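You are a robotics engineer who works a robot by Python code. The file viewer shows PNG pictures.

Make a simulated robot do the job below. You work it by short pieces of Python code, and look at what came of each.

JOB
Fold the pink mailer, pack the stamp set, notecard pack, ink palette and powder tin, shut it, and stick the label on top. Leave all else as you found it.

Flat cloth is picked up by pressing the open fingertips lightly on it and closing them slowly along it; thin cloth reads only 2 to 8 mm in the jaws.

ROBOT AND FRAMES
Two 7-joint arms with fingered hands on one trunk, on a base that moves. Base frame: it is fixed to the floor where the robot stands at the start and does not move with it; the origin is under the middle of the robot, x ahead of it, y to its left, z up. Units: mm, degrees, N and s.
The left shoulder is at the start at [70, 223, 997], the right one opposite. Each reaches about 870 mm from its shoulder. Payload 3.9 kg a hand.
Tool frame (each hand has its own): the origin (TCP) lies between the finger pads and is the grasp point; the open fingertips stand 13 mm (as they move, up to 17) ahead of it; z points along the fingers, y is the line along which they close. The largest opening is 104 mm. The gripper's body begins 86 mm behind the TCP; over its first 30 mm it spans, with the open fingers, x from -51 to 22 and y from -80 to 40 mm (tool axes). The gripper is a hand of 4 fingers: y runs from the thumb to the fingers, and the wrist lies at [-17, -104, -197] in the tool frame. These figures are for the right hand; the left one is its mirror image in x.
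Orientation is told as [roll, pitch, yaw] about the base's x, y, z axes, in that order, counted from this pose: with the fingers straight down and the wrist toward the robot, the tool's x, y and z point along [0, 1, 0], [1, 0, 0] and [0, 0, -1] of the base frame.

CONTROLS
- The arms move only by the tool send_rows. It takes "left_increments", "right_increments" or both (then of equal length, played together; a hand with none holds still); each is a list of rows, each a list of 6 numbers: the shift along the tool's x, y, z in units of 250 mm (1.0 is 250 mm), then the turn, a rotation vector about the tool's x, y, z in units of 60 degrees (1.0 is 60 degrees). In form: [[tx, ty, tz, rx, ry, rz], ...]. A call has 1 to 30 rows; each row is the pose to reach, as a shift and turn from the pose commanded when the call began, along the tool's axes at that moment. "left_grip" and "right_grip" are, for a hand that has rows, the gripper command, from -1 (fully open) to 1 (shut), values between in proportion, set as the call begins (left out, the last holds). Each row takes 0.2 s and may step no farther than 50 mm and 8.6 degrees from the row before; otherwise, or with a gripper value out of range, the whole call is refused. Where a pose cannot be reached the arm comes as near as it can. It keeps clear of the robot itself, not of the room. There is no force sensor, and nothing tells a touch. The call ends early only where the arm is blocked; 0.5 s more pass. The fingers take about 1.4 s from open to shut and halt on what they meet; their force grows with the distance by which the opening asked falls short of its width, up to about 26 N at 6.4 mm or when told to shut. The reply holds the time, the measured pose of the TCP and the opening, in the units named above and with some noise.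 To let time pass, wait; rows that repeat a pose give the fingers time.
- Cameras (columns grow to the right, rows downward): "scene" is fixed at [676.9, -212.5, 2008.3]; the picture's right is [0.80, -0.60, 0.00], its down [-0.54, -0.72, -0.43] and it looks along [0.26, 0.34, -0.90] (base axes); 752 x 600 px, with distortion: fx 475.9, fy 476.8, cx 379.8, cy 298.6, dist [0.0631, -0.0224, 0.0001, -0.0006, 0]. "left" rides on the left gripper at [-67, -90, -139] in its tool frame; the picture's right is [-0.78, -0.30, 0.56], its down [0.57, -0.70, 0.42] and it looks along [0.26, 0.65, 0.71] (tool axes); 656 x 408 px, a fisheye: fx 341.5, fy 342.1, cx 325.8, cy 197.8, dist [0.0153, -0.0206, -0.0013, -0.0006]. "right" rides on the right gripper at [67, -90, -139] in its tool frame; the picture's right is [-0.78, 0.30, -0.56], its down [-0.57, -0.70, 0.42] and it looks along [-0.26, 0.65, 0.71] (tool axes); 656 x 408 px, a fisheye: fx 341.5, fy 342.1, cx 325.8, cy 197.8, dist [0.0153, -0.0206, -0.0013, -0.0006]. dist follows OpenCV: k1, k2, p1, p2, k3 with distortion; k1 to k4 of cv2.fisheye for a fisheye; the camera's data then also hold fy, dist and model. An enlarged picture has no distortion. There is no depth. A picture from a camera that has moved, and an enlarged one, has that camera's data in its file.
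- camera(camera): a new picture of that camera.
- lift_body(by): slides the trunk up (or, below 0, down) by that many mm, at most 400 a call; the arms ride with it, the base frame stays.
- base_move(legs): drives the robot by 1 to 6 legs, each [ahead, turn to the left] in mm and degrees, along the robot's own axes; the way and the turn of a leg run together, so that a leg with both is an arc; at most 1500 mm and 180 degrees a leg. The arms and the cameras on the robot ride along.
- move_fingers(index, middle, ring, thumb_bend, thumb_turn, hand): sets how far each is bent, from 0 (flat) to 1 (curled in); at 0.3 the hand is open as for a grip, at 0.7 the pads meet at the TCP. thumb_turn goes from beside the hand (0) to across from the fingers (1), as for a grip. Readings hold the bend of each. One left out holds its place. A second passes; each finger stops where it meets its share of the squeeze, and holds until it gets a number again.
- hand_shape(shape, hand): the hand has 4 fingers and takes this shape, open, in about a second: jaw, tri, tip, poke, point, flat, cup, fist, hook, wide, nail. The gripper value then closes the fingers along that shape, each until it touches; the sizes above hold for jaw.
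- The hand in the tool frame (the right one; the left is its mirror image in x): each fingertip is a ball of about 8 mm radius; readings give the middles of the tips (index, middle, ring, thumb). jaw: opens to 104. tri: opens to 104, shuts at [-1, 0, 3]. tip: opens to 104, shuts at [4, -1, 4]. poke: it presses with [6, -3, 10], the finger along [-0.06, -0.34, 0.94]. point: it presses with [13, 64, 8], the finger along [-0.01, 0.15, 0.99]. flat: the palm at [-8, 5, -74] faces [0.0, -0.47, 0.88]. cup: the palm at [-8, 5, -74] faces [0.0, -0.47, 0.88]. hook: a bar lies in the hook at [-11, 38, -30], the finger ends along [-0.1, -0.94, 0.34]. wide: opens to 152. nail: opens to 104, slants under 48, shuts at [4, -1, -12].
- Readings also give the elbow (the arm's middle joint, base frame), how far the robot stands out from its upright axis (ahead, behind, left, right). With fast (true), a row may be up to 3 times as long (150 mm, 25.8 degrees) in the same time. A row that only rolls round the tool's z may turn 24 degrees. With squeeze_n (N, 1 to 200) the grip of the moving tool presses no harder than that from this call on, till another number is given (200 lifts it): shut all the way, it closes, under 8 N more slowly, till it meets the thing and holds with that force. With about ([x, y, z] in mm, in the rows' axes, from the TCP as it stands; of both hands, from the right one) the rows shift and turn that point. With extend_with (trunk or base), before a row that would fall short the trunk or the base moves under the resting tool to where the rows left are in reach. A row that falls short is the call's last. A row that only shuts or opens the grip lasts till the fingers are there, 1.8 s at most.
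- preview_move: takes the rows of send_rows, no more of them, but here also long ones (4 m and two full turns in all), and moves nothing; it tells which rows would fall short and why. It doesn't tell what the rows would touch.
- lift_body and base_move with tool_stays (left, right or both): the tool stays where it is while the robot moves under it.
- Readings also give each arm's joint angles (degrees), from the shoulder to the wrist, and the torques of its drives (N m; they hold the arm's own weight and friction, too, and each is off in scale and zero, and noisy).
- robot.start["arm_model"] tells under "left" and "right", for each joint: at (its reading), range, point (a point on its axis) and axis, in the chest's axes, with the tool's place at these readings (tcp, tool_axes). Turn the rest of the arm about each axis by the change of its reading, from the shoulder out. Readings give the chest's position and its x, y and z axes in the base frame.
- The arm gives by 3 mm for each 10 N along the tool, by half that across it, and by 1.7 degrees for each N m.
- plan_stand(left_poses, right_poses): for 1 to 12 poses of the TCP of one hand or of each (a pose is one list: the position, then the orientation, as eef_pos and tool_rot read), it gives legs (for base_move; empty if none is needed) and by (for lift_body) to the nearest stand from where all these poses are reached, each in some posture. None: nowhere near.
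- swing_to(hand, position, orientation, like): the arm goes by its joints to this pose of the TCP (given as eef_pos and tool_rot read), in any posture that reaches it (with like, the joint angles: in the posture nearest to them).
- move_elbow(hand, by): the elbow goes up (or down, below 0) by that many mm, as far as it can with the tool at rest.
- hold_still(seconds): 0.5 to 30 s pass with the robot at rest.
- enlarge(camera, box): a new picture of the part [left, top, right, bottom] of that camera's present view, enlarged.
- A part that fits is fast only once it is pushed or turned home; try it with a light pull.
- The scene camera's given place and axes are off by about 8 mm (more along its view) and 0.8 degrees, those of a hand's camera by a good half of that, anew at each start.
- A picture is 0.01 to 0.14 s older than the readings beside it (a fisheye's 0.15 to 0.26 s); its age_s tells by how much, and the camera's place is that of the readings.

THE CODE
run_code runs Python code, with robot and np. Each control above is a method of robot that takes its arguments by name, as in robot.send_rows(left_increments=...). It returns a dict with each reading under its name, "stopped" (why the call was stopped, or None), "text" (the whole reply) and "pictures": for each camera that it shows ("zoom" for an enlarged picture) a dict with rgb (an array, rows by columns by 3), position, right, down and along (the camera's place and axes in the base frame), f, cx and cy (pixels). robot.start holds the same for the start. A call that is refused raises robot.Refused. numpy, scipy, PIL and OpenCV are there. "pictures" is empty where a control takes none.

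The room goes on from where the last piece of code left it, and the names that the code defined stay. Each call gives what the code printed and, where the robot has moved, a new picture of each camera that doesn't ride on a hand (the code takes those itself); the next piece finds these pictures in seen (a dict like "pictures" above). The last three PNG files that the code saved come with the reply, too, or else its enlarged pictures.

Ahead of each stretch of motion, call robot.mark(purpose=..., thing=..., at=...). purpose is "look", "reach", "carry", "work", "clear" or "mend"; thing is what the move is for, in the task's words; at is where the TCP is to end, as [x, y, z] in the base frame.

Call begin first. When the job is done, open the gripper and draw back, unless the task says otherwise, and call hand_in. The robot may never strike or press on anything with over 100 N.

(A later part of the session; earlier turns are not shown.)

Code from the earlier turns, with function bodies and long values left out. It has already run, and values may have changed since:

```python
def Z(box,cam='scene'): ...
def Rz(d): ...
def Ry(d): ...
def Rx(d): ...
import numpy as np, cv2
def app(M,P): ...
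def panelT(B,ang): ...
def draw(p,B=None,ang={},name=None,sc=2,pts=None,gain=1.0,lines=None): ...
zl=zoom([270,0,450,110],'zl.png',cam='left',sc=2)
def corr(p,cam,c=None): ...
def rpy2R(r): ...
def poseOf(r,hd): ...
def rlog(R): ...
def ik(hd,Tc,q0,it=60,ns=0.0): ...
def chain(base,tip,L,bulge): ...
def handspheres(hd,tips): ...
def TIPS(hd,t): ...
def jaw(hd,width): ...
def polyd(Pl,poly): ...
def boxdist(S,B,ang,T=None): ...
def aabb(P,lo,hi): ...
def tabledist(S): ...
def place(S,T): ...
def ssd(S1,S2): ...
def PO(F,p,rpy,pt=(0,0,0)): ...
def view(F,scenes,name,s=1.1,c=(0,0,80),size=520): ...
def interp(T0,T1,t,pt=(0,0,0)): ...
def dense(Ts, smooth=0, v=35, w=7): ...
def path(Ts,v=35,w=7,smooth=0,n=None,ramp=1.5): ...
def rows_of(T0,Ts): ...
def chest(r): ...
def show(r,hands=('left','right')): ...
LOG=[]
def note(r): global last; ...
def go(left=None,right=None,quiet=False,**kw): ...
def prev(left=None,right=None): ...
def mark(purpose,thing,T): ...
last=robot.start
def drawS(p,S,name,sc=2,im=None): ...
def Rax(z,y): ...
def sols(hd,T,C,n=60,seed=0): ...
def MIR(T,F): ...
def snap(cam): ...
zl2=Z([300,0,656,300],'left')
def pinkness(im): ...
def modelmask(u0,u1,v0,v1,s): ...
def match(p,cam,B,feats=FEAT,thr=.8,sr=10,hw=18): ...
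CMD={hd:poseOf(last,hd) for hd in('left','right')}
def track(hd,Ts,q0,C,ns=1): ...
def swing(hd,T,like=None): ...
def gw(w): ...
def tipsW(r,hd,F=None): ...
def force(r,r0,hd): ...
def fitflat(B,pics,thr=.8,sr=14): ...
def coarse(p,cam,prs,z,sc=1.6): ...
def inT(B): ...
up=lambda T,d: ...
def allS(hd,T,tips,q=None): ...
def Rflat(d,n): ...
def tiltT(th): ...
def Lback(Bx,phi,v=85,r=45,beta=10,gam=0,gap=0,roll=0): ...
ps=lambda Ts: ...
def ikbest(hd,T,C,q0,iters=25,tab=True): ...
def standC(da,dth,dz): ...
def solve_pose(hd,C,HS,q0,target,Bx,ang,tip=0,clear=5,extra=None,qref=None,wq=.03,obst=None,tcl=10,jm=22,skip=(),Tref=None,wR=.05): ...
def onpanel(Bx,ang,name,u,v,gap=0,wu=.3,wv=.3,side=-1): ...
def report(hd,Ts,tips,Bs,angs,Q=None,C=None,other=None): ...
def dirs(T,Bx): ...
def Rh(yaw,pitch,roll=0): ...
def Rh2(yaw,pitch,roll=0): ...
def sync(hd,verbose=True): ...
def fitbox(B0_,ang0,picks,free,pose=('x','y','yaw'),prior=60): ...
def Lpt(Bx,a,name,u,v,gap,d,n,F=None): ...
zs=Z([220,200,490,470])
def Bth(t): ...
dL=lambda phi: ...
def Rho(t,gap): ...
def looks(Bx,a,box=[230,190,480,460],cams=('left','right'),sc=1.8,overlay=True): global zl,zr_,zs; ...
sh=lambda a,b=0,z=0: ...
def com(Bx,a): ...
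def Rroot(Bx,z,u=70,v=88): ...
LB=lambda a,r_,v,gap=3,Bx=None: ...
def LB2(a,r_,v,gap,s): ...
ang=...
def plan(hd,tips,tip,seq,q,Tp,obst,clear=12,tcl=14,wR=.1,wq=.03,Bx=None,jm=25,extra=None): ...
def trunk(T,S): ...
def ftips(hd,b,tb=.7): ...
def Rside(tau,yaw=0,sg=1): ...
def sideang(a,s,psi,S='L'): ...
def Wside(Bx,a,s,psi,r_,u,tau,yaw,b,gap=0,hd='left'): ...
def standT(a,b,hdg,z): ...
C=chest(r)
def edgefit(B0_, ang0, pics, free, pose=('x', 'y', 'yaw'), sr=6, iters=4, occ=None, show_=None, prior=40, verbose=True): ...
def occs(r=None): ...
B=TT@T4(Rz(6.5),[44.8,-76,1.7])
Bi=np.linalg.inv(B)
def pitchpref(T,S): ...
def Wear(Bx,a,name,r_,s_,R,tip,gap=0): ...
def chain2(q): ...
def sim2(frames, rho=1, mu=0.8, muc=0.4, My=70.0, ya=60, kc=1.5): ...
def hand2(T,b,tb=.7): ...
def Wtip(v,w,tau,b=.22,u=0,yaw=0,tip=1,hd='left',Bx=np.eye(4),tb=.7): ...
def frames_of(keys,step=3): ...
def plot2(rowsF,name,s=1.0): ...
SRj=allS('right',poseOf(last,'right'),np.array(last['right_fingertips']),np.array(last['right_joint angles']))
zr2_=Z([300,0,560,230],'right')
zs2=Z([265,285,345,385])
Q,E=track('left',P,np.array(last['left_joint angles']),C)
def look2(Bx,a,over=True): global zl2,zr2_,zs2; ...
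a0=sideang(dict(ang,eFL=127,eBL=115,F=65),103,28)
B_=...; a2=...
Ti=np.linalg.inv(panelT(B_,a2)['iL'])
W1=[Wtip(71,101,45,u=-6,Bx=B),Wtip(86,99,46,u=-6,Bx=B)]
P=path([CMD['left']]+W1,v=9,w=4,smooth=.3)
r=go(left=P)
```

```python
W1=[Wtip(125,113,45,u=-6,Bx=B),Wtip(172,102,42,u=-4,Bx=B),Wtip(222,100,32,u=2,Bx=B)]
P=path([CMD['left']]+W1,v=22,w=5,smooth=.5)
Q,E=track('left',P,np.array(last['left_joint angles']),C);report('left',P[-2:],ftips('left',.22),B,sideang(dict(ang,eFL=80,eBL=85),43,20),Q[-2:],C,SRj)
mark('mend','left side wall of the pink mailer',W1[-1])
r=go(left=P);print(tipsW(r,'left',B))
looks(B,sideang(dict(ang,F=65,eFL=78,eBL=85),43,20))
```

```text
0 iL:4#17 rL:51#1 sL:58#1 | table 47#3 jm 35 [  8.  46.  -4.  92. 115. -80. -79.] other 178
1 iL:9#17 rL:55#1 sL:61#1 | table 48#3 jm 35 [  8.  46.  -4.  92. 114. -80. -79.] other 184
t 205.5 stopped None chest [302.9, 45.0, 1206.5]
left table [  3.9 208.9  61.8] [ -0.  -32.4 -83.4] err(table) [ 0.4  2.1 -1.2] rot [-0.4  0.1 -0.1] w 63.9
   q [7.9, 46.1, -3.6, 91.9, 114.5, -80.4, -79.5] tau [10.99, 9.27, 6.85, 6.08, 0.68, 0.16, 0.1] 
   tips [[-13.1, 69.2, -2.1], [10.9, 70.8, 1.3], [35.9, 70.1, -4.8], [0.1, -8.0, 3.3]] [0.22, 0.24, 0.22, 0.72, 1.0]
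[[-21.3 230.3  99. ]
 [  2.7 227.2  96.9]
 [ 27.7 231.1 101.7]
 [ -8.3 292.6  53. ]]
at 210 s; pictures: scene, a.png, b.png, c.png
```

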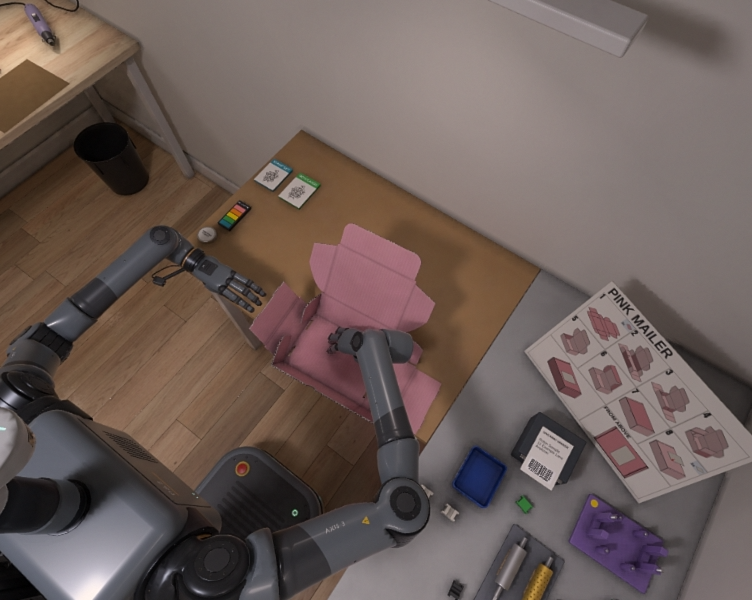

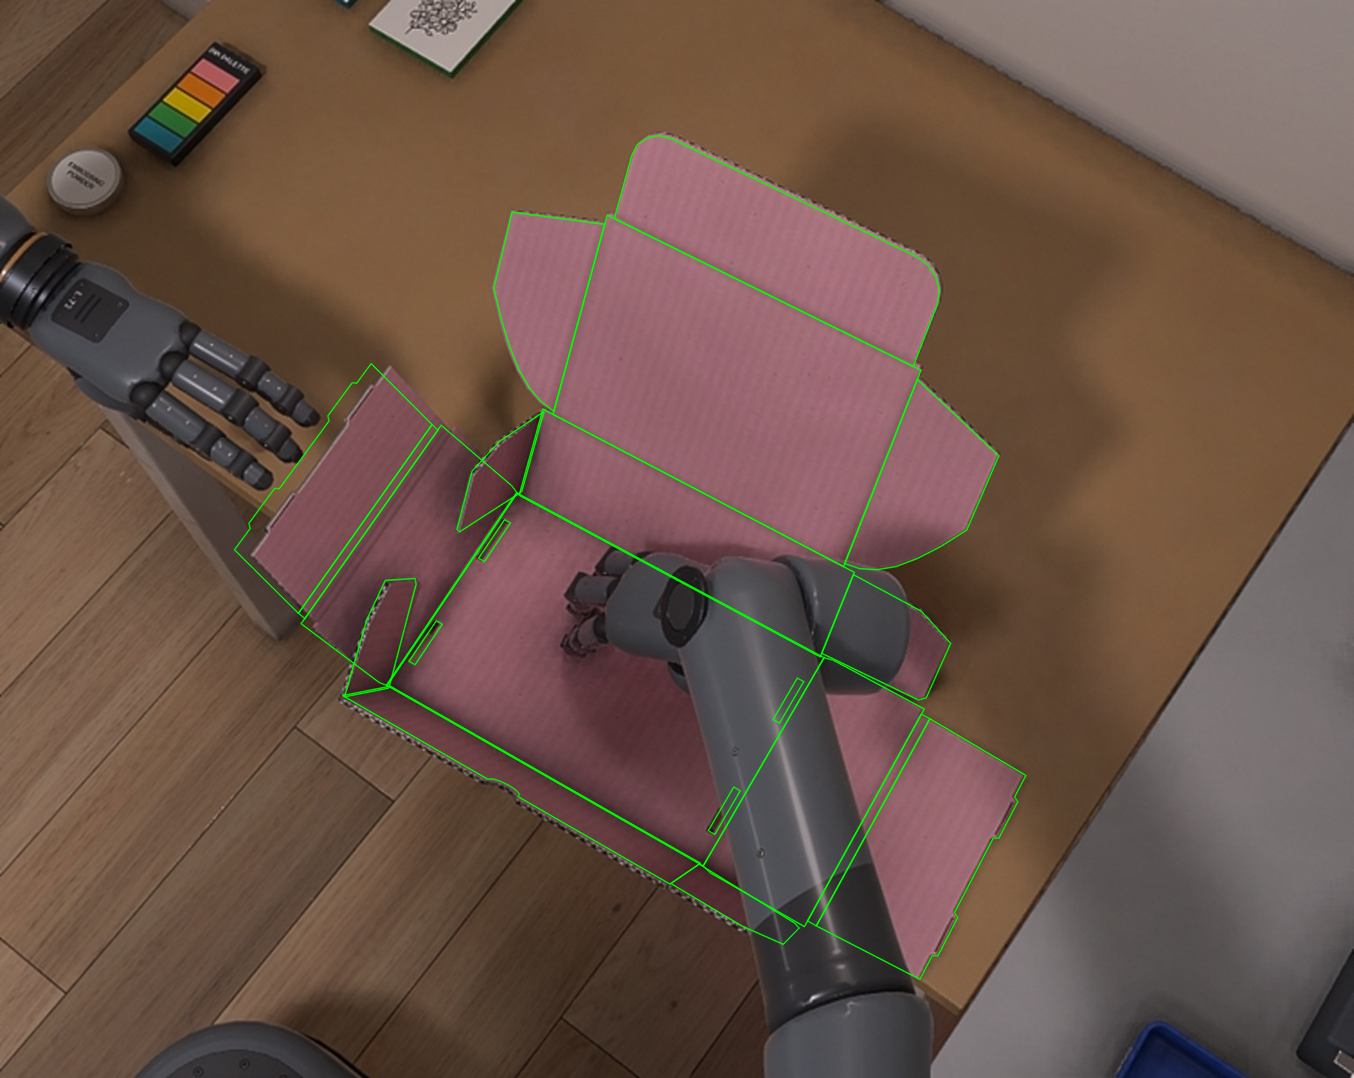

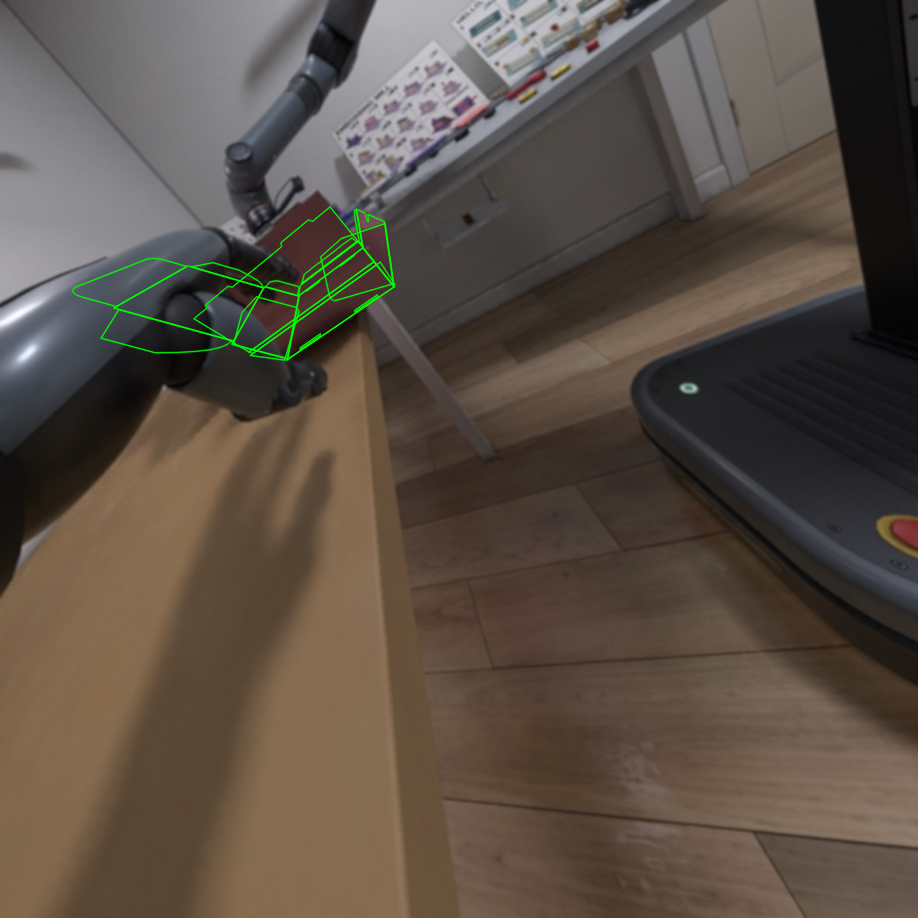

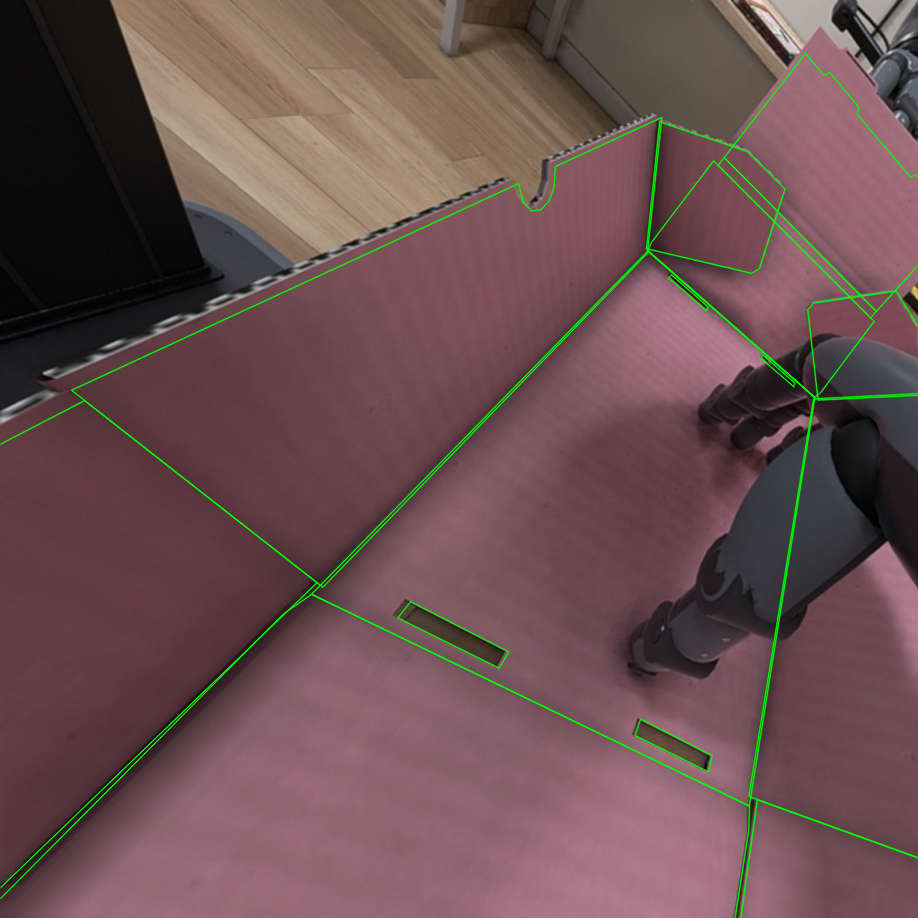

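```python
a0=sideang(dict(ang,F=63,eFL=78,eBL=85),50,22)
B_,a2=fitbox(B,a0,[(zr_,'right',1.4,[((821,28),'iL',(-73,270.5)),((53,378),'F',(-151,-117.5)),((655,117),'F',(-151,117.5))]),
 (zs,'scene',1.8,[((391,367),'iL',(73,270.5)),((251,554),'iL',(-73,270.5)),((310,627),'sL',(-80,193.5)),((448,426),'sL',(80,193.5))]),
 (zl,'left',1.4,[((318,191),'iL',(-73,270.5))])],['sL','iL','F'],pose=())
zs2=Z([240,270,340,370]);draw(corr(zs2,'scene'),B_,a2,name='a.png',sc=1.4,gain=1.3)
```

```text
mm [1.9 1.1 1.3]
  mm [0.3 1.8 0.9 2.6]
  mm [0.7]
{'sL': (54.0, 1.4), 'iL': (4.1, 3.2), 'F': (62.4, 0.6)}
at 212 s; pictures: a.png
```

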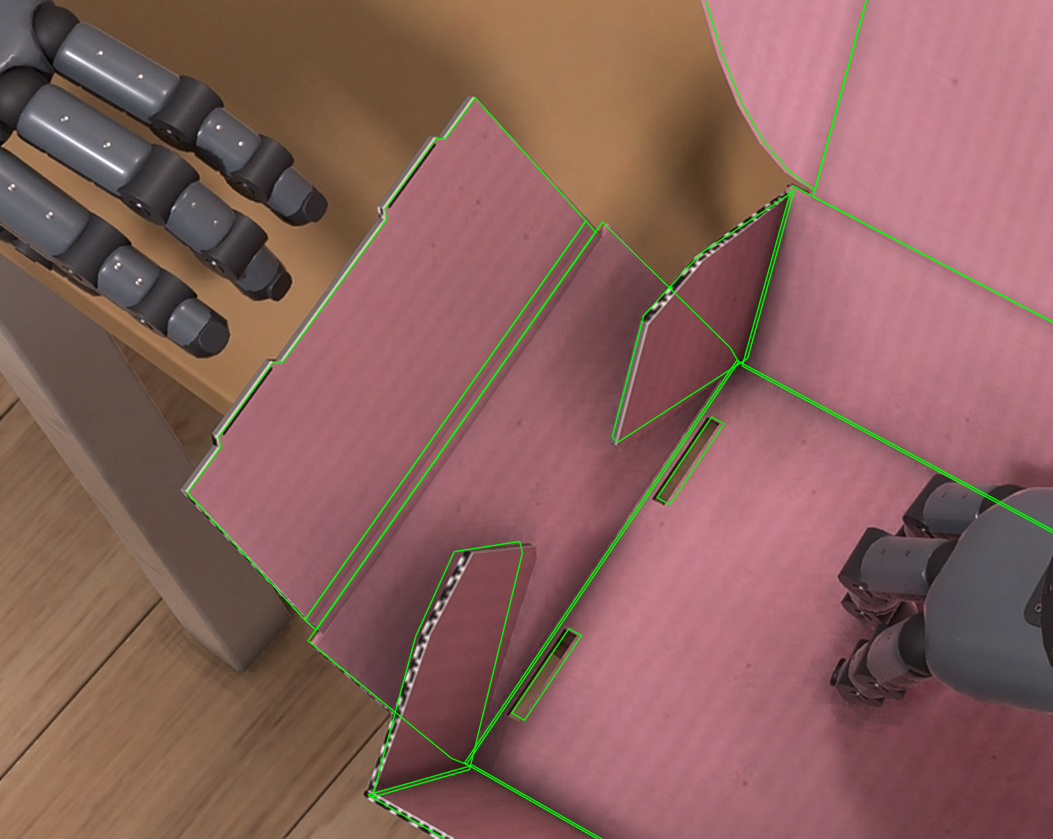

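```python
ang=sideang(dict(ang,F=62,eFL=80,eBL=85),55,14)
def rtips(tb,b=.3):
    t=ftips('right',b,.7);t[3]=[0,np.interp(tb,[.1,.3,.7],[-82,-60,-9]),np.interp(tb,[.1,.3,.7],[-10,1,3])];return t
def Rstr(p,yaw=0,roll=0): return Rz(yaw)@Ry(p)@Rx(roll)@rpy2R([0,0,0])
print(Rstr(12))
Rk=PO(B,[-15,-36,10.3],Rstr(12),rtips(.1)[1])
qR=np.array(last['right_joint angles'])
for tb,F in((.1,62),(.3,68),(.45,78),(.6,90)):
    print(app(Bi@Rk,rtips(tb)).round().tolist(),end=' ');report('right',[Rk],rtips(tb),B,dict(ang,F=F))
q,s_=ikbest('right',Rk,C,qR);print(q.round(),s_)
SRk=allS('right',Rk,rtips(.6),q)
for lam in (20,30,36,42,48): D=boxdist(SRk,B,dict(ang,B=92,lid=lam,F=90));print(lam,[(n,D[n].min().round(),int(D[n].argmin())) for n in('lid','T','fR','fL')])
qL=np.array(last['left_joint angles'])
for b in (.22,.45):
  tl=ftips('left',b)
  for nm,R in (('palm right',Rflat(np.array([.85,-.5,-.1]),np.array([-.5,-.85,0]))),('down',Rside(10,30)),('thumb down',Rflat(np.array([.6,-.7,-.3]),np.array([-.7,-.6,0])))):
    q0,_=ik('left',np.linalg.inv(C)@PO(B,[150,90,190],R,tl[1]),qL)
    print(b,nm)
    W,q=plan('left',tl,1,[(dict(ang,B=bb,lid=l,F=90),'T',318,84,0) for bb,l in((54,1),(72,5),(92,12),(92,36))],q0,PO(B,[0,0,0],R),SRk,clear=8,jm=20)
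```

```text
[[ 0.   1.  -0.2]
 [ 1.   0.   0. ]
 [ 0.  -0.2 -1. ]]
[[-16.0, -13.0, 11.0], [-15.0, -36.0, 10.0], [-14.0, -60.0, 14.0], [-151.0, -25.0, 54.0]] 0 base:2#1 F:8#29 sR:53#2 | table 4#1  
[[-16.0, -13.0, 11.0], [-15.0, -36.0, 10.0], [-14.0, -60.0, 14.0], [-132.0, -25.0, 38.0]] 0 F:-4#29 base:2#1 sR:53#2 | table 4#1  
[[-16.0, -13.0, 11.0], [-15.0, -36.0, 10.0], [-14.0, -60.0, 14.0], [-113.0, -25.0, 34.0]] 0 F:2#29 base:2#1 sR:53#2 | table 4#1  
[[-16.0, -13.0, 11.0], [-15.0, -36.0, 10.0], [-14.0, -60.0, 14.0], [-95.0, -25.0, 29.0]] 0 base:2#1 F:4#29 sR:53#2 | table 4#1  
[ 13.  27. -44. 119.  11. -90.  47.] 25.344048254945633
20 [('lid', np.float64(66.0), 14), ('T', np.float64(76.0), 67), ('fR', np.float64(88.0), 21), ('fL', np.float64(139.0), 4)]
30 [('lid', np.float64(62.0), 48), ('T', np.float64(39.0), 67), ('fR', np.float64(81.0), 18), ('fL', np.float64(128.0), 50)]
36 [('lid', np.float64(48.0), 47), ('T', np.float64(19.0), 67), ('fR', np.float64(73.0), 46), ('fL', np.float64(116.0), 50)]
42 [('lid', np.float64(33.0), 47), ('T', np.float64(-0.0), 49), ('fR', np.float64(63.0), 47), ('fL', np.float64(107.0), 50)]
48 [('lid', np.float64(19.0), 47), ('T', np.float64(-19.0), 49), ('fR', np.float64(54.0), 43), ('fL', np.float64(100.0), 50)]
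0.22 palm right
{'B': 54, 'lid': 1, 'eBL': 85, 'eBR': -4, 'F': 90, 'eFL': 80, 'eFR': -2, 'sL': 55, 'rL': 7, 'iL': 7} [ 70.  64. -84.  99. 113.   1.  53.] {'err': 0.6, 'box': ('fL', 2.2), 'tab': 162.4, 'jm': 45, 'ob': 206} [ 79. -57. -24. -62. -74. -28.] [225.  84. 190.]
{'B': 72, 'lid': 5, 'eBL': 85, 'eBR': -4, 'F': 90, 'eFL': 80, 'eFR': -2, 'sL': 55, 'rL': 7, 'iL': 7} [ 65.  75. -84. 116. 104.  14.  43.] {'err': 0.3, 'box': ('fL', 4.6), 'tab': 201.6, 'jm': 28, 'ob': 167} [ 76. -65.  -1. -58. -68. -45.] [147.  84. 229.]
{'B': 92, 'lid': 12, 'eBL': 85, 'eBR': -4, 'F': 90, 'eFL': 80, 'eFR': -2, 'sL': 55, 'rL': 7, 'iL': 7} [ 55.  79. -91. 125.  77.  36.  34.] {'err': 0.3, 'box': ('fL', 6.8), 'tab': 156.2, 'jm': 19, 'ob': 96} [ 60. -74.  30. -43. -62. -66.] [ 44.  84. 236.]
{'B': 92, 'lid': 36, 'eBL': 85, 'eBR': -4, 'F': 90, 'eFL': 80, 'eFR': -2, 'sL': 55, 'rL': 7, 'iL': 7} [ 48.  75. -95. 121.  62.  48.  14.] {'err': 0.4, 'box': ('T', 5.8), 'tab': 117.2, 'jm': 23, 'ob': 73} [ 41. -78.  47. -15. -57. -81.] [-20.  84. 209.]
0.22 down
{'B': 54, 'lid': 1, 'eBL': 85, 'eBR': -4, 'F': 90, 'eFL': 80, 'eFR': -2, 'sL': 55, 'rL': 7, 'iL': 7} [ 29.  35. -29. 100.  40. -41.   1.] {'err': 2.2, 'box': ('fL', 7.7), 'tab': 142.9, 'jm': 44, 'ob': 151} [ 73. -68. -12.  -3.  14. -99.] [223.  85. 190.]
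{'B': 72, 'lid': 5, 'eBL': 85, 'eBR': -4, 'F': 90, 'eFL': 80, 'eFR': -2, 'sL': 55, 'rL': 7, 'iL': 7} [ 27.  58. -41. 113.  31. -17. -33.] {'err': 0.5, 'box': ('T', 6.6), 'tab': 170.4, 'jm': 31, 'ob': 175} [ 44. -89.  -9.  76.  43. -48.] [147.  84. 229.]
{'B': 92, 'lid': 12, 'eBL': 85, 'eBR': -4, 'F': 90, 'eFL': 80, 'eFR': -2, 'sL': 55, 'rL': 7, 'iL': 7} [ 36.  79. -62. 119.  27.  13. -19.] {'err': 1.0, 'box': ('T', 1.7), 'tab': 166.3, 'jm': 25, 'ob': 138} [ 14. -99.  -2.  84.  13. -52.] [ 44.  85. 236.]
{'B': 92, 'lid': 36, 'eBL': 85, 'eBR': -4, 'F': 90, 'eFL': 80, 'eFR': -2, 'sL': 55, 'rL': 7, 'iL': 7} [ 60.  82. -88. 110.   1.  34.  18.] {'err': 0.3, 'box': ('T', 5.3), 'tab': 168.5, 'jm': 34, 'ob': 83} [-16. -98. -12.  70.  -3. -72.] [-20.  84. 209.]
0.22 thumb down
{'B': 54, 'lid': 1, 'eBL': 85, 'eBR': -4, 'F': 90, 'eFL': 80, 'eFR': -2, 'sL': 55, 'rL': 7, 'iL': 7} [ 37.  44. -30.  88. 103. -38.  38.] {'err': 0.2, 'box': ('fL', 4.9), 'tab': 161.0, 'jm': 56, 'ob': 215} [ 68. -69. -24. -73. -67. -16.] [224.  84. 190.]
{'B': 72, 'lid': 5, 'eBL': 85, 'eBR': -4, 'F': 90, 'eFL': 80, 'eFR': -2, 'sL': 55, 'rL': 7, 'iL': 7} [ 41.  47. -24.  84. 121. -65.  43.] {'err': 0.4, 'box': ('T', 2.6), 'tab': 200.8, 'jm': 43, 'ob': 212} [ 34. -87. -35. -90. -41.  17.] [147.  84. 229.]
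{'B': 92, 'lid': 12, 'eBL': 85, 'eBR': -4, 'F': 90, 'eFL': 80, 'eFR': -2, 'sL': 55, 'rL': 7, 'iL': 7} [ 31.  54. -20. 104. 121. -68.  30.] {'err': 0.3, 'box': ('T', 12.0), 'tab': 208.2, 'jm': 40, 'ob': 133} [ 22. -92. -33. -97. -18. -14.] [ 44.  84. 236.]
{'B': 92, 'lid': 36, 'eBL': 85, 'eBR': -4, 'F': 90, 'eFL': 80, 'eFR': -2, 'sL': 55, 'rL': 7, 'iL': 7} [ 27.  59. -21. 116. 115. -69.  20.] {'err': 0.2, 'box': ('fL', 19.9), 'tab': 185.0, 'jm': 28, 'ob': 88} [ 15. -90. -40. -91.   3. -40.] [-20.  84. 209.]
0.45 palm right
{'B': 54, 'lid': 1, 'eBL': 85, 'eBR': -4, 'F': 90, 'eFL': 80, 'eFR': -2, 'sL': 55, 'rL': 7, 'iL': 7} [ 54.  56. -69.  93. 119.  16.  23.] {'err': 0.5, 'box': ('T', 2.7), 'tab': 144.6, 'jm': 45, 'ob': 184} [ 89. -44.   9. -38. -84. -40.] [224.  84. 190.]
{'B': 72, 'lid': 5, 'eBL': 85, 'eBR': -4, 'F': 90, 'eFL': 80, 'eFR': -2, 'sL': 55, 'rL': 7, 'iL': 7} [ 46.  61. -70. 109. 103.  35.  13.] {'err': 0.4, 'box': ('T', 3.2), 'tab': 122.8, 'jm': 35, 'ob': 119} [ 81. -43.  40. -18. -83. -53.] [147.  84. 229.]
{'B': 92, 'lid': 12, 'eBL': 85, 'eBR': -4, 'F': 90, 'eFL': 80, 'eFR': -2, 'sL': 55, 'rL': 7, 'iL': 7} [ 37.  73. -67. 127.  94.  29.  36.] {'err': 0.5, 'box': ('T', 3.1), 'tab': 158.3, 'jm': 17, 'ob': 112} [ 77. -58.  26. -50. -81. -32.] [ 44.  84. 236.]
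{'B': 92, 'lid': 36, 'eBL': 85, 'eBR': -4, 'F': 90, 'eFL': 80, 'eFR': -2, 'sL': 55, 'rL': 7, 'iL': 7} [ 32.  74. -74. 125.  65.  37.  47.] {'err': 0.0, 'box': ('fL', 7.7), 'tab': 136.5, 'jm': 19, 'ob': 55} [ 63. -69.  36. -55. -72. -42.] [-20.  84. 209.]
0.45 down
{'B': 54, 'lid': 1, 'eBL': 85, 'eBR': -4, 'F': 90, 'eFL': 80, 'eFR': -2, 'sL': 55, 'rL': 7, 'iL': 7} [ 42.  39. -40.  96.  36. -47.  -5.] {'err': 3.8, 'box': ('fL', 0.6), 'tab': 167.0, 'jm': 48, 'ob': 157} [ 67. -69. -26.  14.  47. -87.] [223.  84. 191.]
{'B': 72, 'lid': 5, 'eBL': 85, 'eBR': -4, 'F': 90, 'eFL': 80, 'eFR': -2, 'sL': 55, 'rL': 7, 'iL': 7} [ 70.  34. -46.  83.  67. -95.  52.] {'err': 0.8, 'box': ('T', 4.8), 'tab': 223.0, 'jm': 20, 'ob': 203} [ 51. -18. -84. -85.   6. -52.] [148.  84. 229.]
{'B': 92, 'lid': 12, 'eBL': 85, 'eBR': -4, 'F': 90, 'eFL': 80, 'eFR': -2, 'sL': 55, 'rL': 7, 'iL': 7} [ 64.  46. -45. 109.  78. -95.  43.] {'err': 0.6, 'box': ('T', 7.2), 'tab': 229.7, 'jm': 20, 'ob': 133} [ 41. -37. -84. -74.  40. -54.] [ 44.  84. 236.]
{'B': 92, 'lid': 36, 'eBL': 85, 'eBR': -4, 'F': 90, 'eFL': 80, 'eFR': -2, 'sL': 55, 'rL': 7, 'iL': 7} [ 52.  53. -41. 124.  78. -87.  28.] {'err': 0.5, 'box': ('T', 4.0), 'tab': 202.3, 'jm': 20, 'ob': 76} [ 31. -57. -76. -55.  55. -63.] [-20.  84. 209.]
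0.45 thumb down
{'B': 54, 'lid': 1, 'eBL': 85, 'eBR': -4, 'F': 90, 'eFL': 80, 'eFR': -2, 'sL': 55, 'rL': 7, 'iL': 7} [ 48.  41. -34.  74. 104. -47.  60.] {'err': 0.2, 'box': ('T', 5.6), 'tab': 160.0, 'jm': 60, 'ob': 253} [ 59. -65. -48. -67. -72.  17.] [224.  84. 190.]
{'B': 72, 'lid': 5, 'eBL': 85, 'eBR': -4, 'F': 90, 'eFL': 80, 'eFR': -2, 'sL': 55, 'rL': 7, 'iL': 7} [ 39.  51. -30.  96. 105. -45.  61.] {'err': 0.1, 'box': ('fL', 15.0), 'tab': 199.5, 'jm': 48, 'ob': 212} [ 56. -72. -41. -76. -64.  11.] [147.  84. 229.]
{'B': 92, 'lid': 12, 'eBL': 85, 'eBR': -4, 'F': 90, 'eFL': 80, 'eFR': -2, 'sL': 55, 'rL': 7, 'iL': 7} [ 25.  59. -24. 117. 105. -43.  45.] {'err': 0.3, 'box': ('T', 17.5), 'tab': 210.0, 'jm': 27, 'ob': 130} [ 51. -81. -30. -86. -47. -20.] [ 44.  84. 236.]
{'B': 92, 'lid': 36, 'eBL': 85, 'eBR': -4, 'F': 90, 'eFL': 80, 'eFR': -2, 'sL': 55, 'rL': 7, 'iL': 7} [ 20.  61. -23. 124. 104. -48.  27.] {'err': 0.3, 'box': ('T', 9.8), 'tab': 185.9, 'jm': 20, 'ob': 71} [ 39. -87. -28. -85. -23. -47.] [-20.  84. 209.]
at 212 s; pictures: none, as the robot has not moved
```

```python
def rtips(tb,b=.3):
    t=ftips('right',b,.7);t[3]=[0,np.interp(tb,[.1,.3,.7,.8],[-82,-60,-9,4]),np.interp(tb,[.1,.3,.7,.8],[-10,1,3,-1])];return t
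def Rhold(w,u=-28,p=14): return PO(B,[u,-36,w],Rstr(p),rtips(.3)[1])
Rk=Rhold(10.3)
for tb,F in((.3,62),(.5,75),(.6,82),(.72,90)):
    print(app(Bi@Rk,rtips(tb)).round().tolist(),end=' ');report('right',[Rk],rtips(tb),B,dict(ang,F=F))
R0=CMD['right']
WR=[R0,up(R0,45),up(interp(R0,Rk,.35),85),up(interp(R0,Rk,.8),80),Rhold(55),Rhold(22),Rhold(5.5)]
PR=path(WR,v=30,w=7.5,smooth=.8);print(len(PR))
QR,E=track('right',PR,qR,C);print(E.max())
report('right',PR,rtips(.3),B,ang,QR,C)
SRk=allS('right',Rk,rtips(.7),QR[-1])
for lam in (30,36,42,48): D=boxdist(SRk,B,dict(ang,B=92,lid=lam,F=90));print(lam,[(n,D[n].min().round(),int(D[n].argmin())) for n in('lid','T','fR','fL')])
tl=ftips('left',.22)
def Wlid(bb,l,v,gap,d,n,r_=253):
    a=dict(ang,B=bb,lid=l,F=90);p=app(panelT(np.eye(4),a)['T'],[78.5+r_,v,-10.5-gap]);return PO(B,p,Rflat(np.array(d,float),np.array(n,float)),tl[1]),a
LL=[Wlid(54,1,150,-15,(.62,-.75,-.2),(-.66,-.45,-.45)),Wlid(54,1,125,14,(.6,-.77,-.22),(-.75,-.55,-.15)),Wlid(54,1,84,10,(.58,-.78,-.25),(-.8,-.58,0)),Wlid(72,4,84,0,(.5,-.82,-.27),(-.85,-.5,-.1)),Wlid(90,8,84,0,(.38,-.88,-.3),(-.88,-.3,-.25)),Wlid(92,24,84,0,(.3,-.9,-.33),(-.88,-.15,-.4)),Wlid(92,38,84,0,(.25,-.9,-.36),(-.83,-.05,-.5))]
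L0=CMD['left']
Lm=interp(L0,LL[0][0],.45);Lm[:3,3]+=B[:3,:3]@[0,25,12]
PL=path([L0,Lm,LL[0][0],LL[1][0],LL[2][0]],v=30,w=7.5,smooth=.6,n=len(PR))
QL,E=track('left',PL+[x[0] for x in LL[3:]],qL,C);print(E.max())
report('left',PL,tl,B,ang,QL,C)
report('left',[x[0] for x in LL[3:]],tl,B,[x[1] for x in LL[3:]],QL[len(PL):],C,SRk)
```

```text
[[-29.0, -13.0, 11.0], [-28.0, -36.0, 10.0], [-27.0, -60.0, 14.0], [-144.0, -25.0, 42.0]] 0 base:2#1 F:3#29 sR:53#2 | table 4#1  
[[-29.0, -13.0, 11.0], [-28.0, -36.0, 10.0], [-27.0, -60.0, 14.0], [-119.0, -25.0, 35.0]] 0 base:2#1 F:6#29 sR:53#2 | table 4#1  
[[-29.0, -13.0, 11.0], [-28.0, -36.0, 10.0], [-27.0, -60.0, 14.0], [-107.0, -25.0, 32.0]] 0 base:2#1 F:5#29 sR:53#2 | table 4#1  
[[-29.0, -13.0, 11.0], [-28.0, -36.0, 10.0], [-27.0, -60.0, 14.0], [-92.0, -25.0, 28.0]] 0 F:1#29 base:2#1 sR:53#2 | table 4#1  
17
0.00010426716989987837
0 base:4#1 sR:17#3 B:25#2 | table 6#1 jm 57 [ 57.  48. -69.  87. 107. -55. -62.] 
1 base:33#1 sR:39#3 B:41#2 | table 34#1 jm 53 [ 59.  51. -68.  91. 107. -56. -58.] 
2 base:50#1 B:52#2 sR:58#3 | table 52#1 jm 46 [ 60.  55. -69.  98. 104. -52. -47.] 
3 B:58#2 base:59#1 lid:66#2 | table 61#1 jm 40 [ 61.  59. -71. 104.  99. -48. -35.] 
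4 B:65#2 base:69#1 lid:70#2 | table 70#1 jm 35 [ 62.  62. -73. 109.  93. -46. -22.] 
5 F:68#3 B:73#2 eFR:73#3 | table 79#1 jm 30 [ 63.  64. -75. 114.  86. -44.  -8.] 
6 F:59#3 eFR:68#3 B:78#2 | table 83#1 jm 26 [ 63.  66. -76. 118.  78. -44.   5.] 
7 F:51#3 eFR:64#3 base:81#1 | table 83#1 jm 23 [ 63.  67. -77. 121.  70. -45.  18.] 
8 F:44#3 eFR:63#3 base:81#1 | table 83#1 jm 20 [ 62.  67. -77. 124.  63. -48.  30.] 
9 F:41#3 eFR:65#3 base:81#1 | table 82#1 jm 18 [ 61.  67. -77. 126.  58. -51.  41.] 
10 F:41#3 eFR:71#3 base:80#1 | table 82#1 jm 16 [ 60.  67. -77. 128.  53. -56.  51.] 
11 F:42#3 eFR:77#3 base:79#1 | table 81#1 jm 14 [ 60.  66. -77. 130.  50. -61.  60.] 
12 F:38#3 base:71#1 eFR:82#3 | table 73#1 jm 13 [ 59.  64. -78. 131.  47. -66.  68.] 
13 F:33#3 base:58#1 eFR:87#3 | table 60#1 jm 13 [ 57.  62. -79. 131.  44. -70.  76.] 
14 F:23#31 base:35#1 sR:69#2 | table 37#1 jm 15 [ 55.  60. -81. 129.  40. -73.  83.] 
15 F:6#29 base:7#1 sR:54#2 | table 9#1 jm 18 [ 53.  58. -83. 126.  36. -71.  84.] 
16 base:-3#1 F:0#29 sR:52#2 | table -1#1 jm 19 [ 52.  57. -83. 125.  35. -71.  84.] 
30 [('lid', np.float64(69.0), 48), ('T', np.float64(42.0), 67), ('fR', np.float64(87.0), 46), ('fL', np.float64(134.0), 50)]
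36 [('lid', np.float64(54.0), 47), ('T', np.float64(21.0), 67), ('fR', np.float64(78.0), 47), ('fL', np.float64(122.0), 50)]
42 [('lid', np.float64(39.0), 47), ('T', np.float64(4.0), 49), ('fR', np.float64(68.0), 47), ('fL', np.float64(113.0), 50)]
48 [('lid', np.float64(27.0), 47), ('T', np.float64(-13.0), 49), ('fR', np.float64(57.0), 44), ('fL', np.float64(106.0), 50)]
0.0008184769814515599
0 iL:29#1 rL:60#1 sL:66#1 | table 53#3 jm 35 [  9.  46.  -4.  92. 114. -80. -77.] 
1 iL:20#1 rL:68#1 sL:74#1 | table 69#3 jm 37 [ 11.  46.  -4.  91. 115. -78. -69.] 
2 iL:15#1 rL:77#1 sL:83#1 | table 84#3 jm 38 [ 14.  47.  -5.  89. 116. -77. -62.] 
3 iL:20#1 fL:77#2 rL:88#1 | table 100#3 jm 40 [ 16.  47.  -5.  88. 116. -75. -54.] 
4 iL:34#1 fL:68#2 rL:100#1 | table 116#3 jm 42 [ 18.  47.  -6.  88. 116. -73. -47.] 
5 iL:50#0 fL:58#2 rL:110#3 | table 131#3 jm 44 [ 20.  48.  -7.  87. 116. -71. -39.] 
6 fL:44#2 iL:49#3 lid:96#1 | table 143#3 jm 48 [ 23.  47.  -9.  87. 114. -67. -31.] 
7 fL:30#2 iL:43#3 lid:82#1 | table 155#3 jm 51 [ 25.  47. -11.  86. 113. -64. -22.] 
8 fL:19#2 iL:47#3 lid:68#1 | table 167#3 jm 53 [ 27.  47. -13.  86. 111. -61. -14.] 
9 fL:17#2 lid:54#1 T:59#1 | table 176#2 jm 54 [ 30.  47. -15.  86. 110. -58.  -5.] 
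10 fL:24#2 lid:44#1 T:47#1 | table 180#2 jm 57 [ 33.  47. -18.  85. 107. -55.   4.] 
11 fL:30#2 T:36#0 lid:38#1 | table 181#2 jm 58 [ 35.  46. -20.  84. 106. -54.  12.] 
12 T:24#0 fL:30#2 lid:33#1 | table 175#2 jm 56 [ 38.  44. -21.  80. 108. -54.  16.] 
13 T:15#0 lid:30#1 fL:31#2 | table 169#2 jm 54 [ 39.  42. -21.  75. 110. -56.  18.] 
14 T:4#0 lid:27#1 fL:31#2 | table 164#2 jm 53 [ 41.  39. -21.  71. 111. -56.  22.] 
15 T:-6#10 lid:22#24 fL:25#24 | table 165#2 jm 52 [ 43.  37. -23.  71. 112. -54.  28.] 
16 T:-9#9 lid:20#23 fL:23#23 | table 165#2 jm 52 [ 43.  37. -23.  71. 112. -54.  30.] 
0 T:-10#9 lid:6#2 fL:12#24 | table 212#2 jm 48 [ 35.  49. -22.  96. 111. -53.  38.] other 205
1 T:-1#0 lid:3#2 fL:11#2 | table 225#2 jm 33 [ 28.  56. -18. 111. 114. -58.  34.] other 143
2 T:1#2 lid:3#2 fL:10#2 | table 213#2 jm 24 [ 23.  60. -17. 120. 113. -60.  26.] other 101
3 T:-0#2 lid:2#2 fL:10#2 | table 194#2 jm 18 [ 19.  63. -17. 126. 110. -61.  21.] other 78
at 212 s; pictures: none, as the robot has not moved
```

```python
Rk=Rhold(10.3,u=-31)
WR=[R0,up(R0,40),up(interp(R0,Rk,.35),75),up(interp(R0,Rk,.8),70),Rhold(55,u=-33),Rhold(24,u=-32),Rhold(13,u=-31)]
PR=path(WR,v=30,w=7.5,smooth=.8)+[Rhold(8,u=-31),Rhold(5.5,u=-31)]
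PL=path([L0,Lm,LL[0][0],LL[1][0]],v=30,w=7.5,smooth=.6,n=len(PR))
t=prev(left=PL,right=PR)
if 'every row is in reach' in t:
    mark('mend','front and back walls of the pink mailer',PR[-1])
    r0=last
    r=go(left=PL,right=PR);print(tipsW(r,'right',B))
    r=note(robot.move_fingers(thumb_bend=.7,hand='right'));show(r,['right']);print(tipsW(r,'right',B))
    looks(B,dict(ang,F=88))
```

```text
every row is in reach
t 218.9 stopped None chest [303.6, 46.8, 1204.5]
left table [201.1  91.7 210.8] [-75.6   5.4 -12. ] err(table) [-0.2  2.7 -0.8] rot [ 0.1 -0.3  0. ] w 63.9
   q [40.7, 39.4, -19.8, 70.9, 111.7, -57.0, 20.0] tau [17.06, 7.76, 7.11, 6.58, 0.36, 0.6, -0.03] 
   tips [[-13.1, 69.2, -2.1], [10.9, 70.8, 1.3], [35.9, 70.1, -4.8], [0.1, -8.0, 3.3]] [0.22, 0.24, 0.22, 0.72, 1.0]
right table [ -39.2 -110.3   29. ] [ 0.  13.3  6.3] err(table) [0.8 0.5 3.2] rot [-0.7  0.1  0.2] w 96.9
   q [50.7, 57.4, -82.2, 126.5, 33.1, -71.6, 83.9] tau [11.85, 5.77, 7.41, 2.1, -0.31, 0.11, -0.02] 
   tips [[11.3, 59.4, 3.0], [-10.3, 59.1, 4.1], [-35.4, 60.1, 0.5], [0.3, -59.4, 0.9]] [0.3, 0.31, 0.3, 0.29, 0.98]
[[ -30.2  -13.6   10.7]
 [ -30.8  -35.2    9.7]
 [ -29.1  -60.3   13. ]
 [-145.3  -24.1   40.1]]
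t 220.7 stopped None chest [303.4, 46.8, 1204.5]
right table [ -39.5 -110.1   29.1] [ 0.  13.1  6.6] err(table) [0.5 0.7 3.3] rot [-0.9 -0.  -0. ] w 36.3
   q [50.7, 57.4, -82.3, 126.6, 32.7, -71.6, 84.0] tau [12.56, 5.76, 8.75, 1.4, -0.3, 0.0, 0.0] 
   tips [[11.3, 59.4, 3.0], [-11.0, 64.0, 2.8], [-35.4, 60.1, 0.5], [9.8, 7.9, -3.5]] [0.3, 0.28, 0.3, 0.83, 0.97]
[[-30.5 -13.   11. ]
 [-26.  -35.3  10.2]
 [-29.2 -59.7  13.3]
 [-79.2 -14.6  29. ]]
at 221 s; pictures: scene, a.png, b.png, c.png
```

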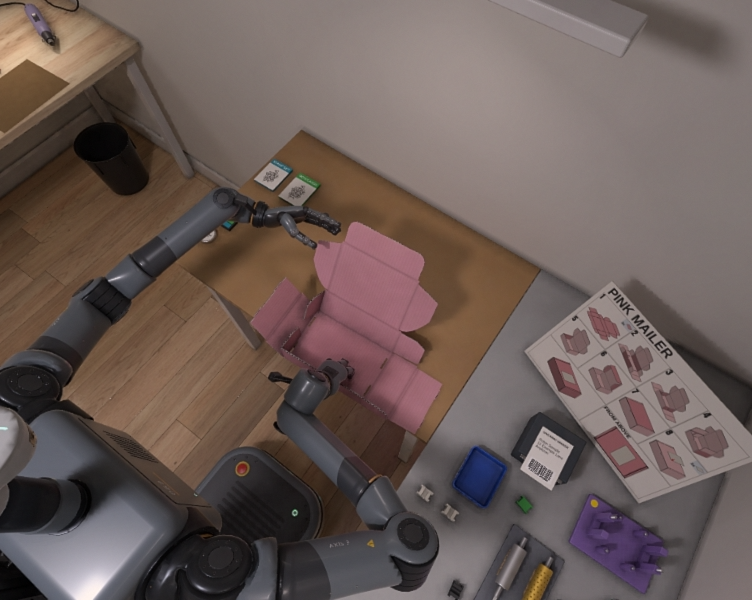

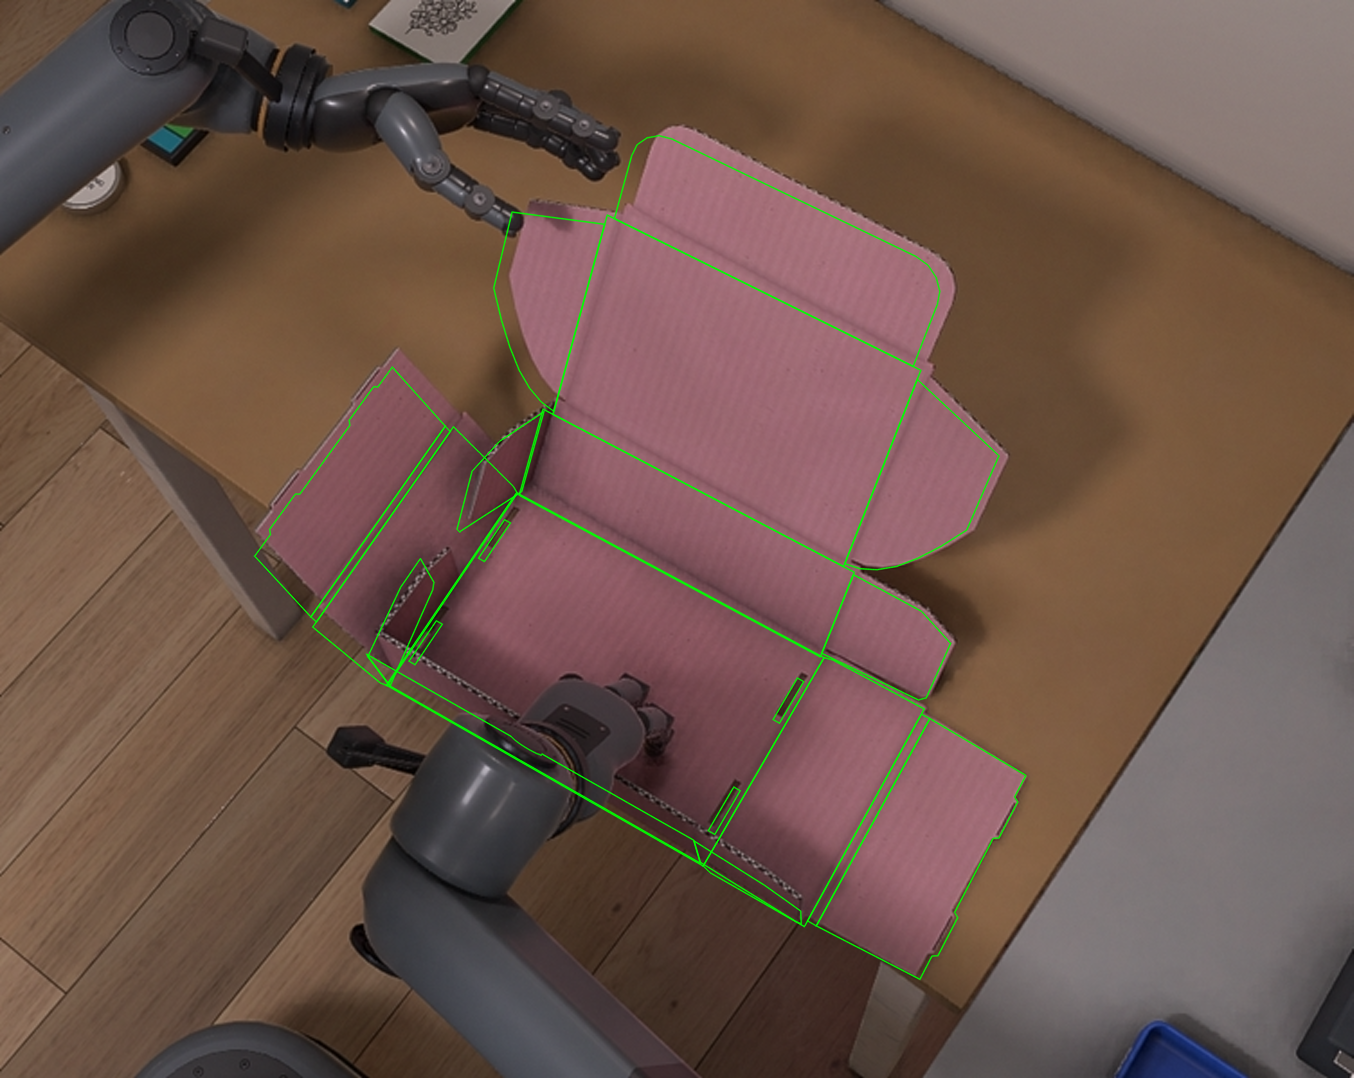

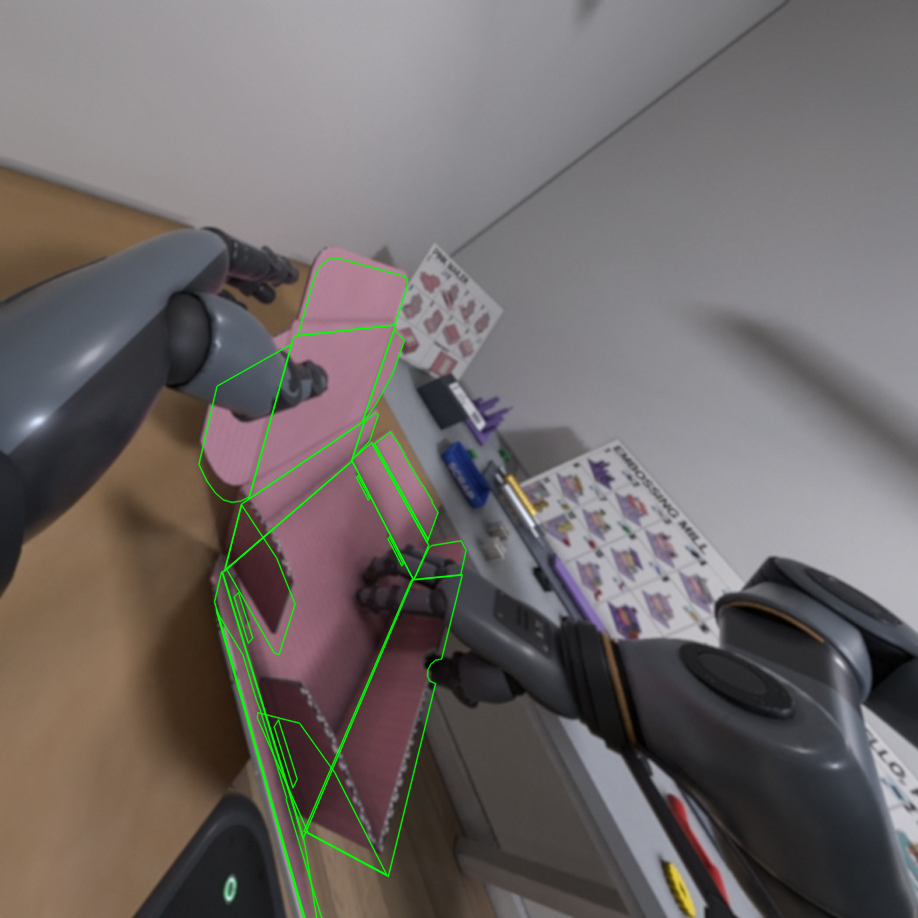

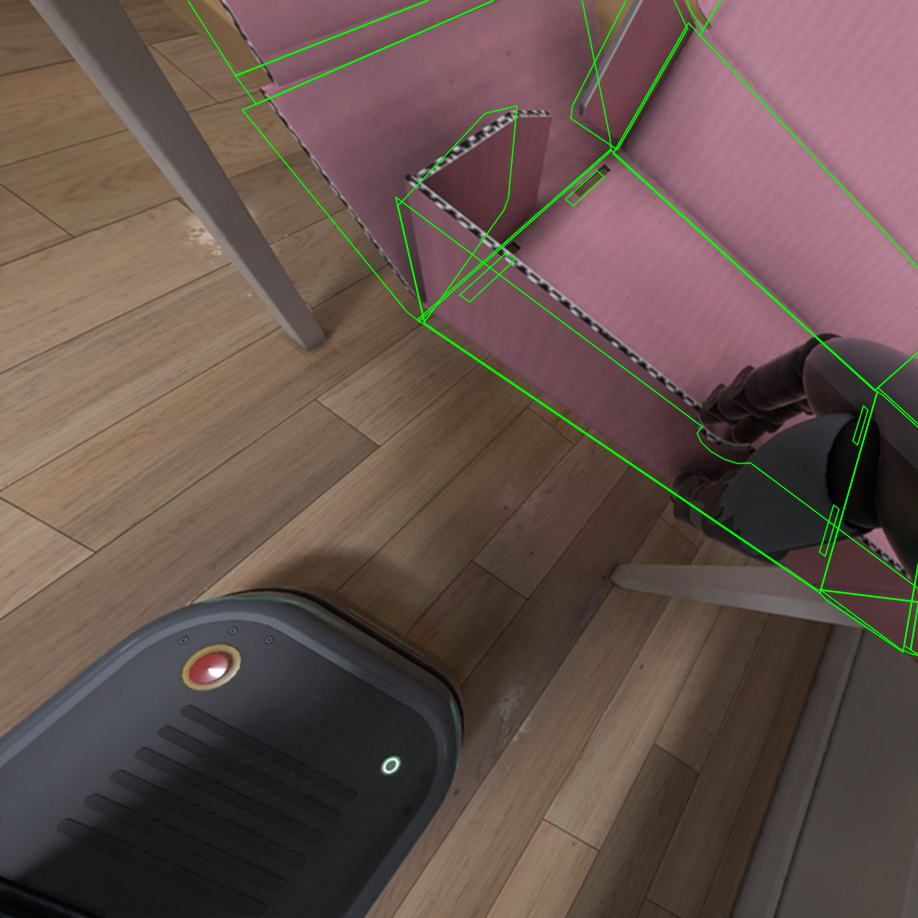

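```python
ang.update(F=92,eFL=86)
B_,a2=fitbox(B,ang,[(zs,'scene',1.8,[((399,348),'iL',(73,270.5)),((256,530),'iL',(-73,270.5)),((465,412),'sL',(80,193.5)),((531,202),'fL',(276,172.7)),((1007,456),'fR',(276,-172.7)),((932,364),'lid',(304.7,-109.7)),((1026,775),'iR',(73,-270.5)),((919,979),'iR',(-73,-270.5)),((381,632),'F',(-151,117.5))]),
 (zr_,'right',1.4,[((416,180),'F',(-151,117.5)),((264,91),'sL',(-80,193.5)),((549,114),'eFL',(-86,191.5))]),(zl,'left',1.4,[((378,848),'F',(-151,117.5)),((305,686),'eFL',(-133.3,191.5))])],['sL','iL','F','eFL','B'],pose=('x','y','yaw'))
print(inT(B_));draw(corr(zs,'scene'),B_,a2,name='a.png',sc=1.8)
```

```text
mm [0.6 0.8 3.9 0.5 3.  4.4 5.  3.1 6.6]
  mm [ 2.2  1.6 44.9]
  mm [1.8 1.4]
{'x': (10.8, 1.0), 'y': (-2.5, 0.5), 'yaw': (-1.7, 0.2), 'sL': (42.9, 3.2), 'iL': (18.2, 4.7), 'F': (84.4, 0.9), 'eFL': (85.5, 0.8), 'B': (55.7, 0.8)}
(array([ 55.8, -77.2,   1.7]), array([0. , 0. , 4.8]))
at 221 s; pictures: a.png
```

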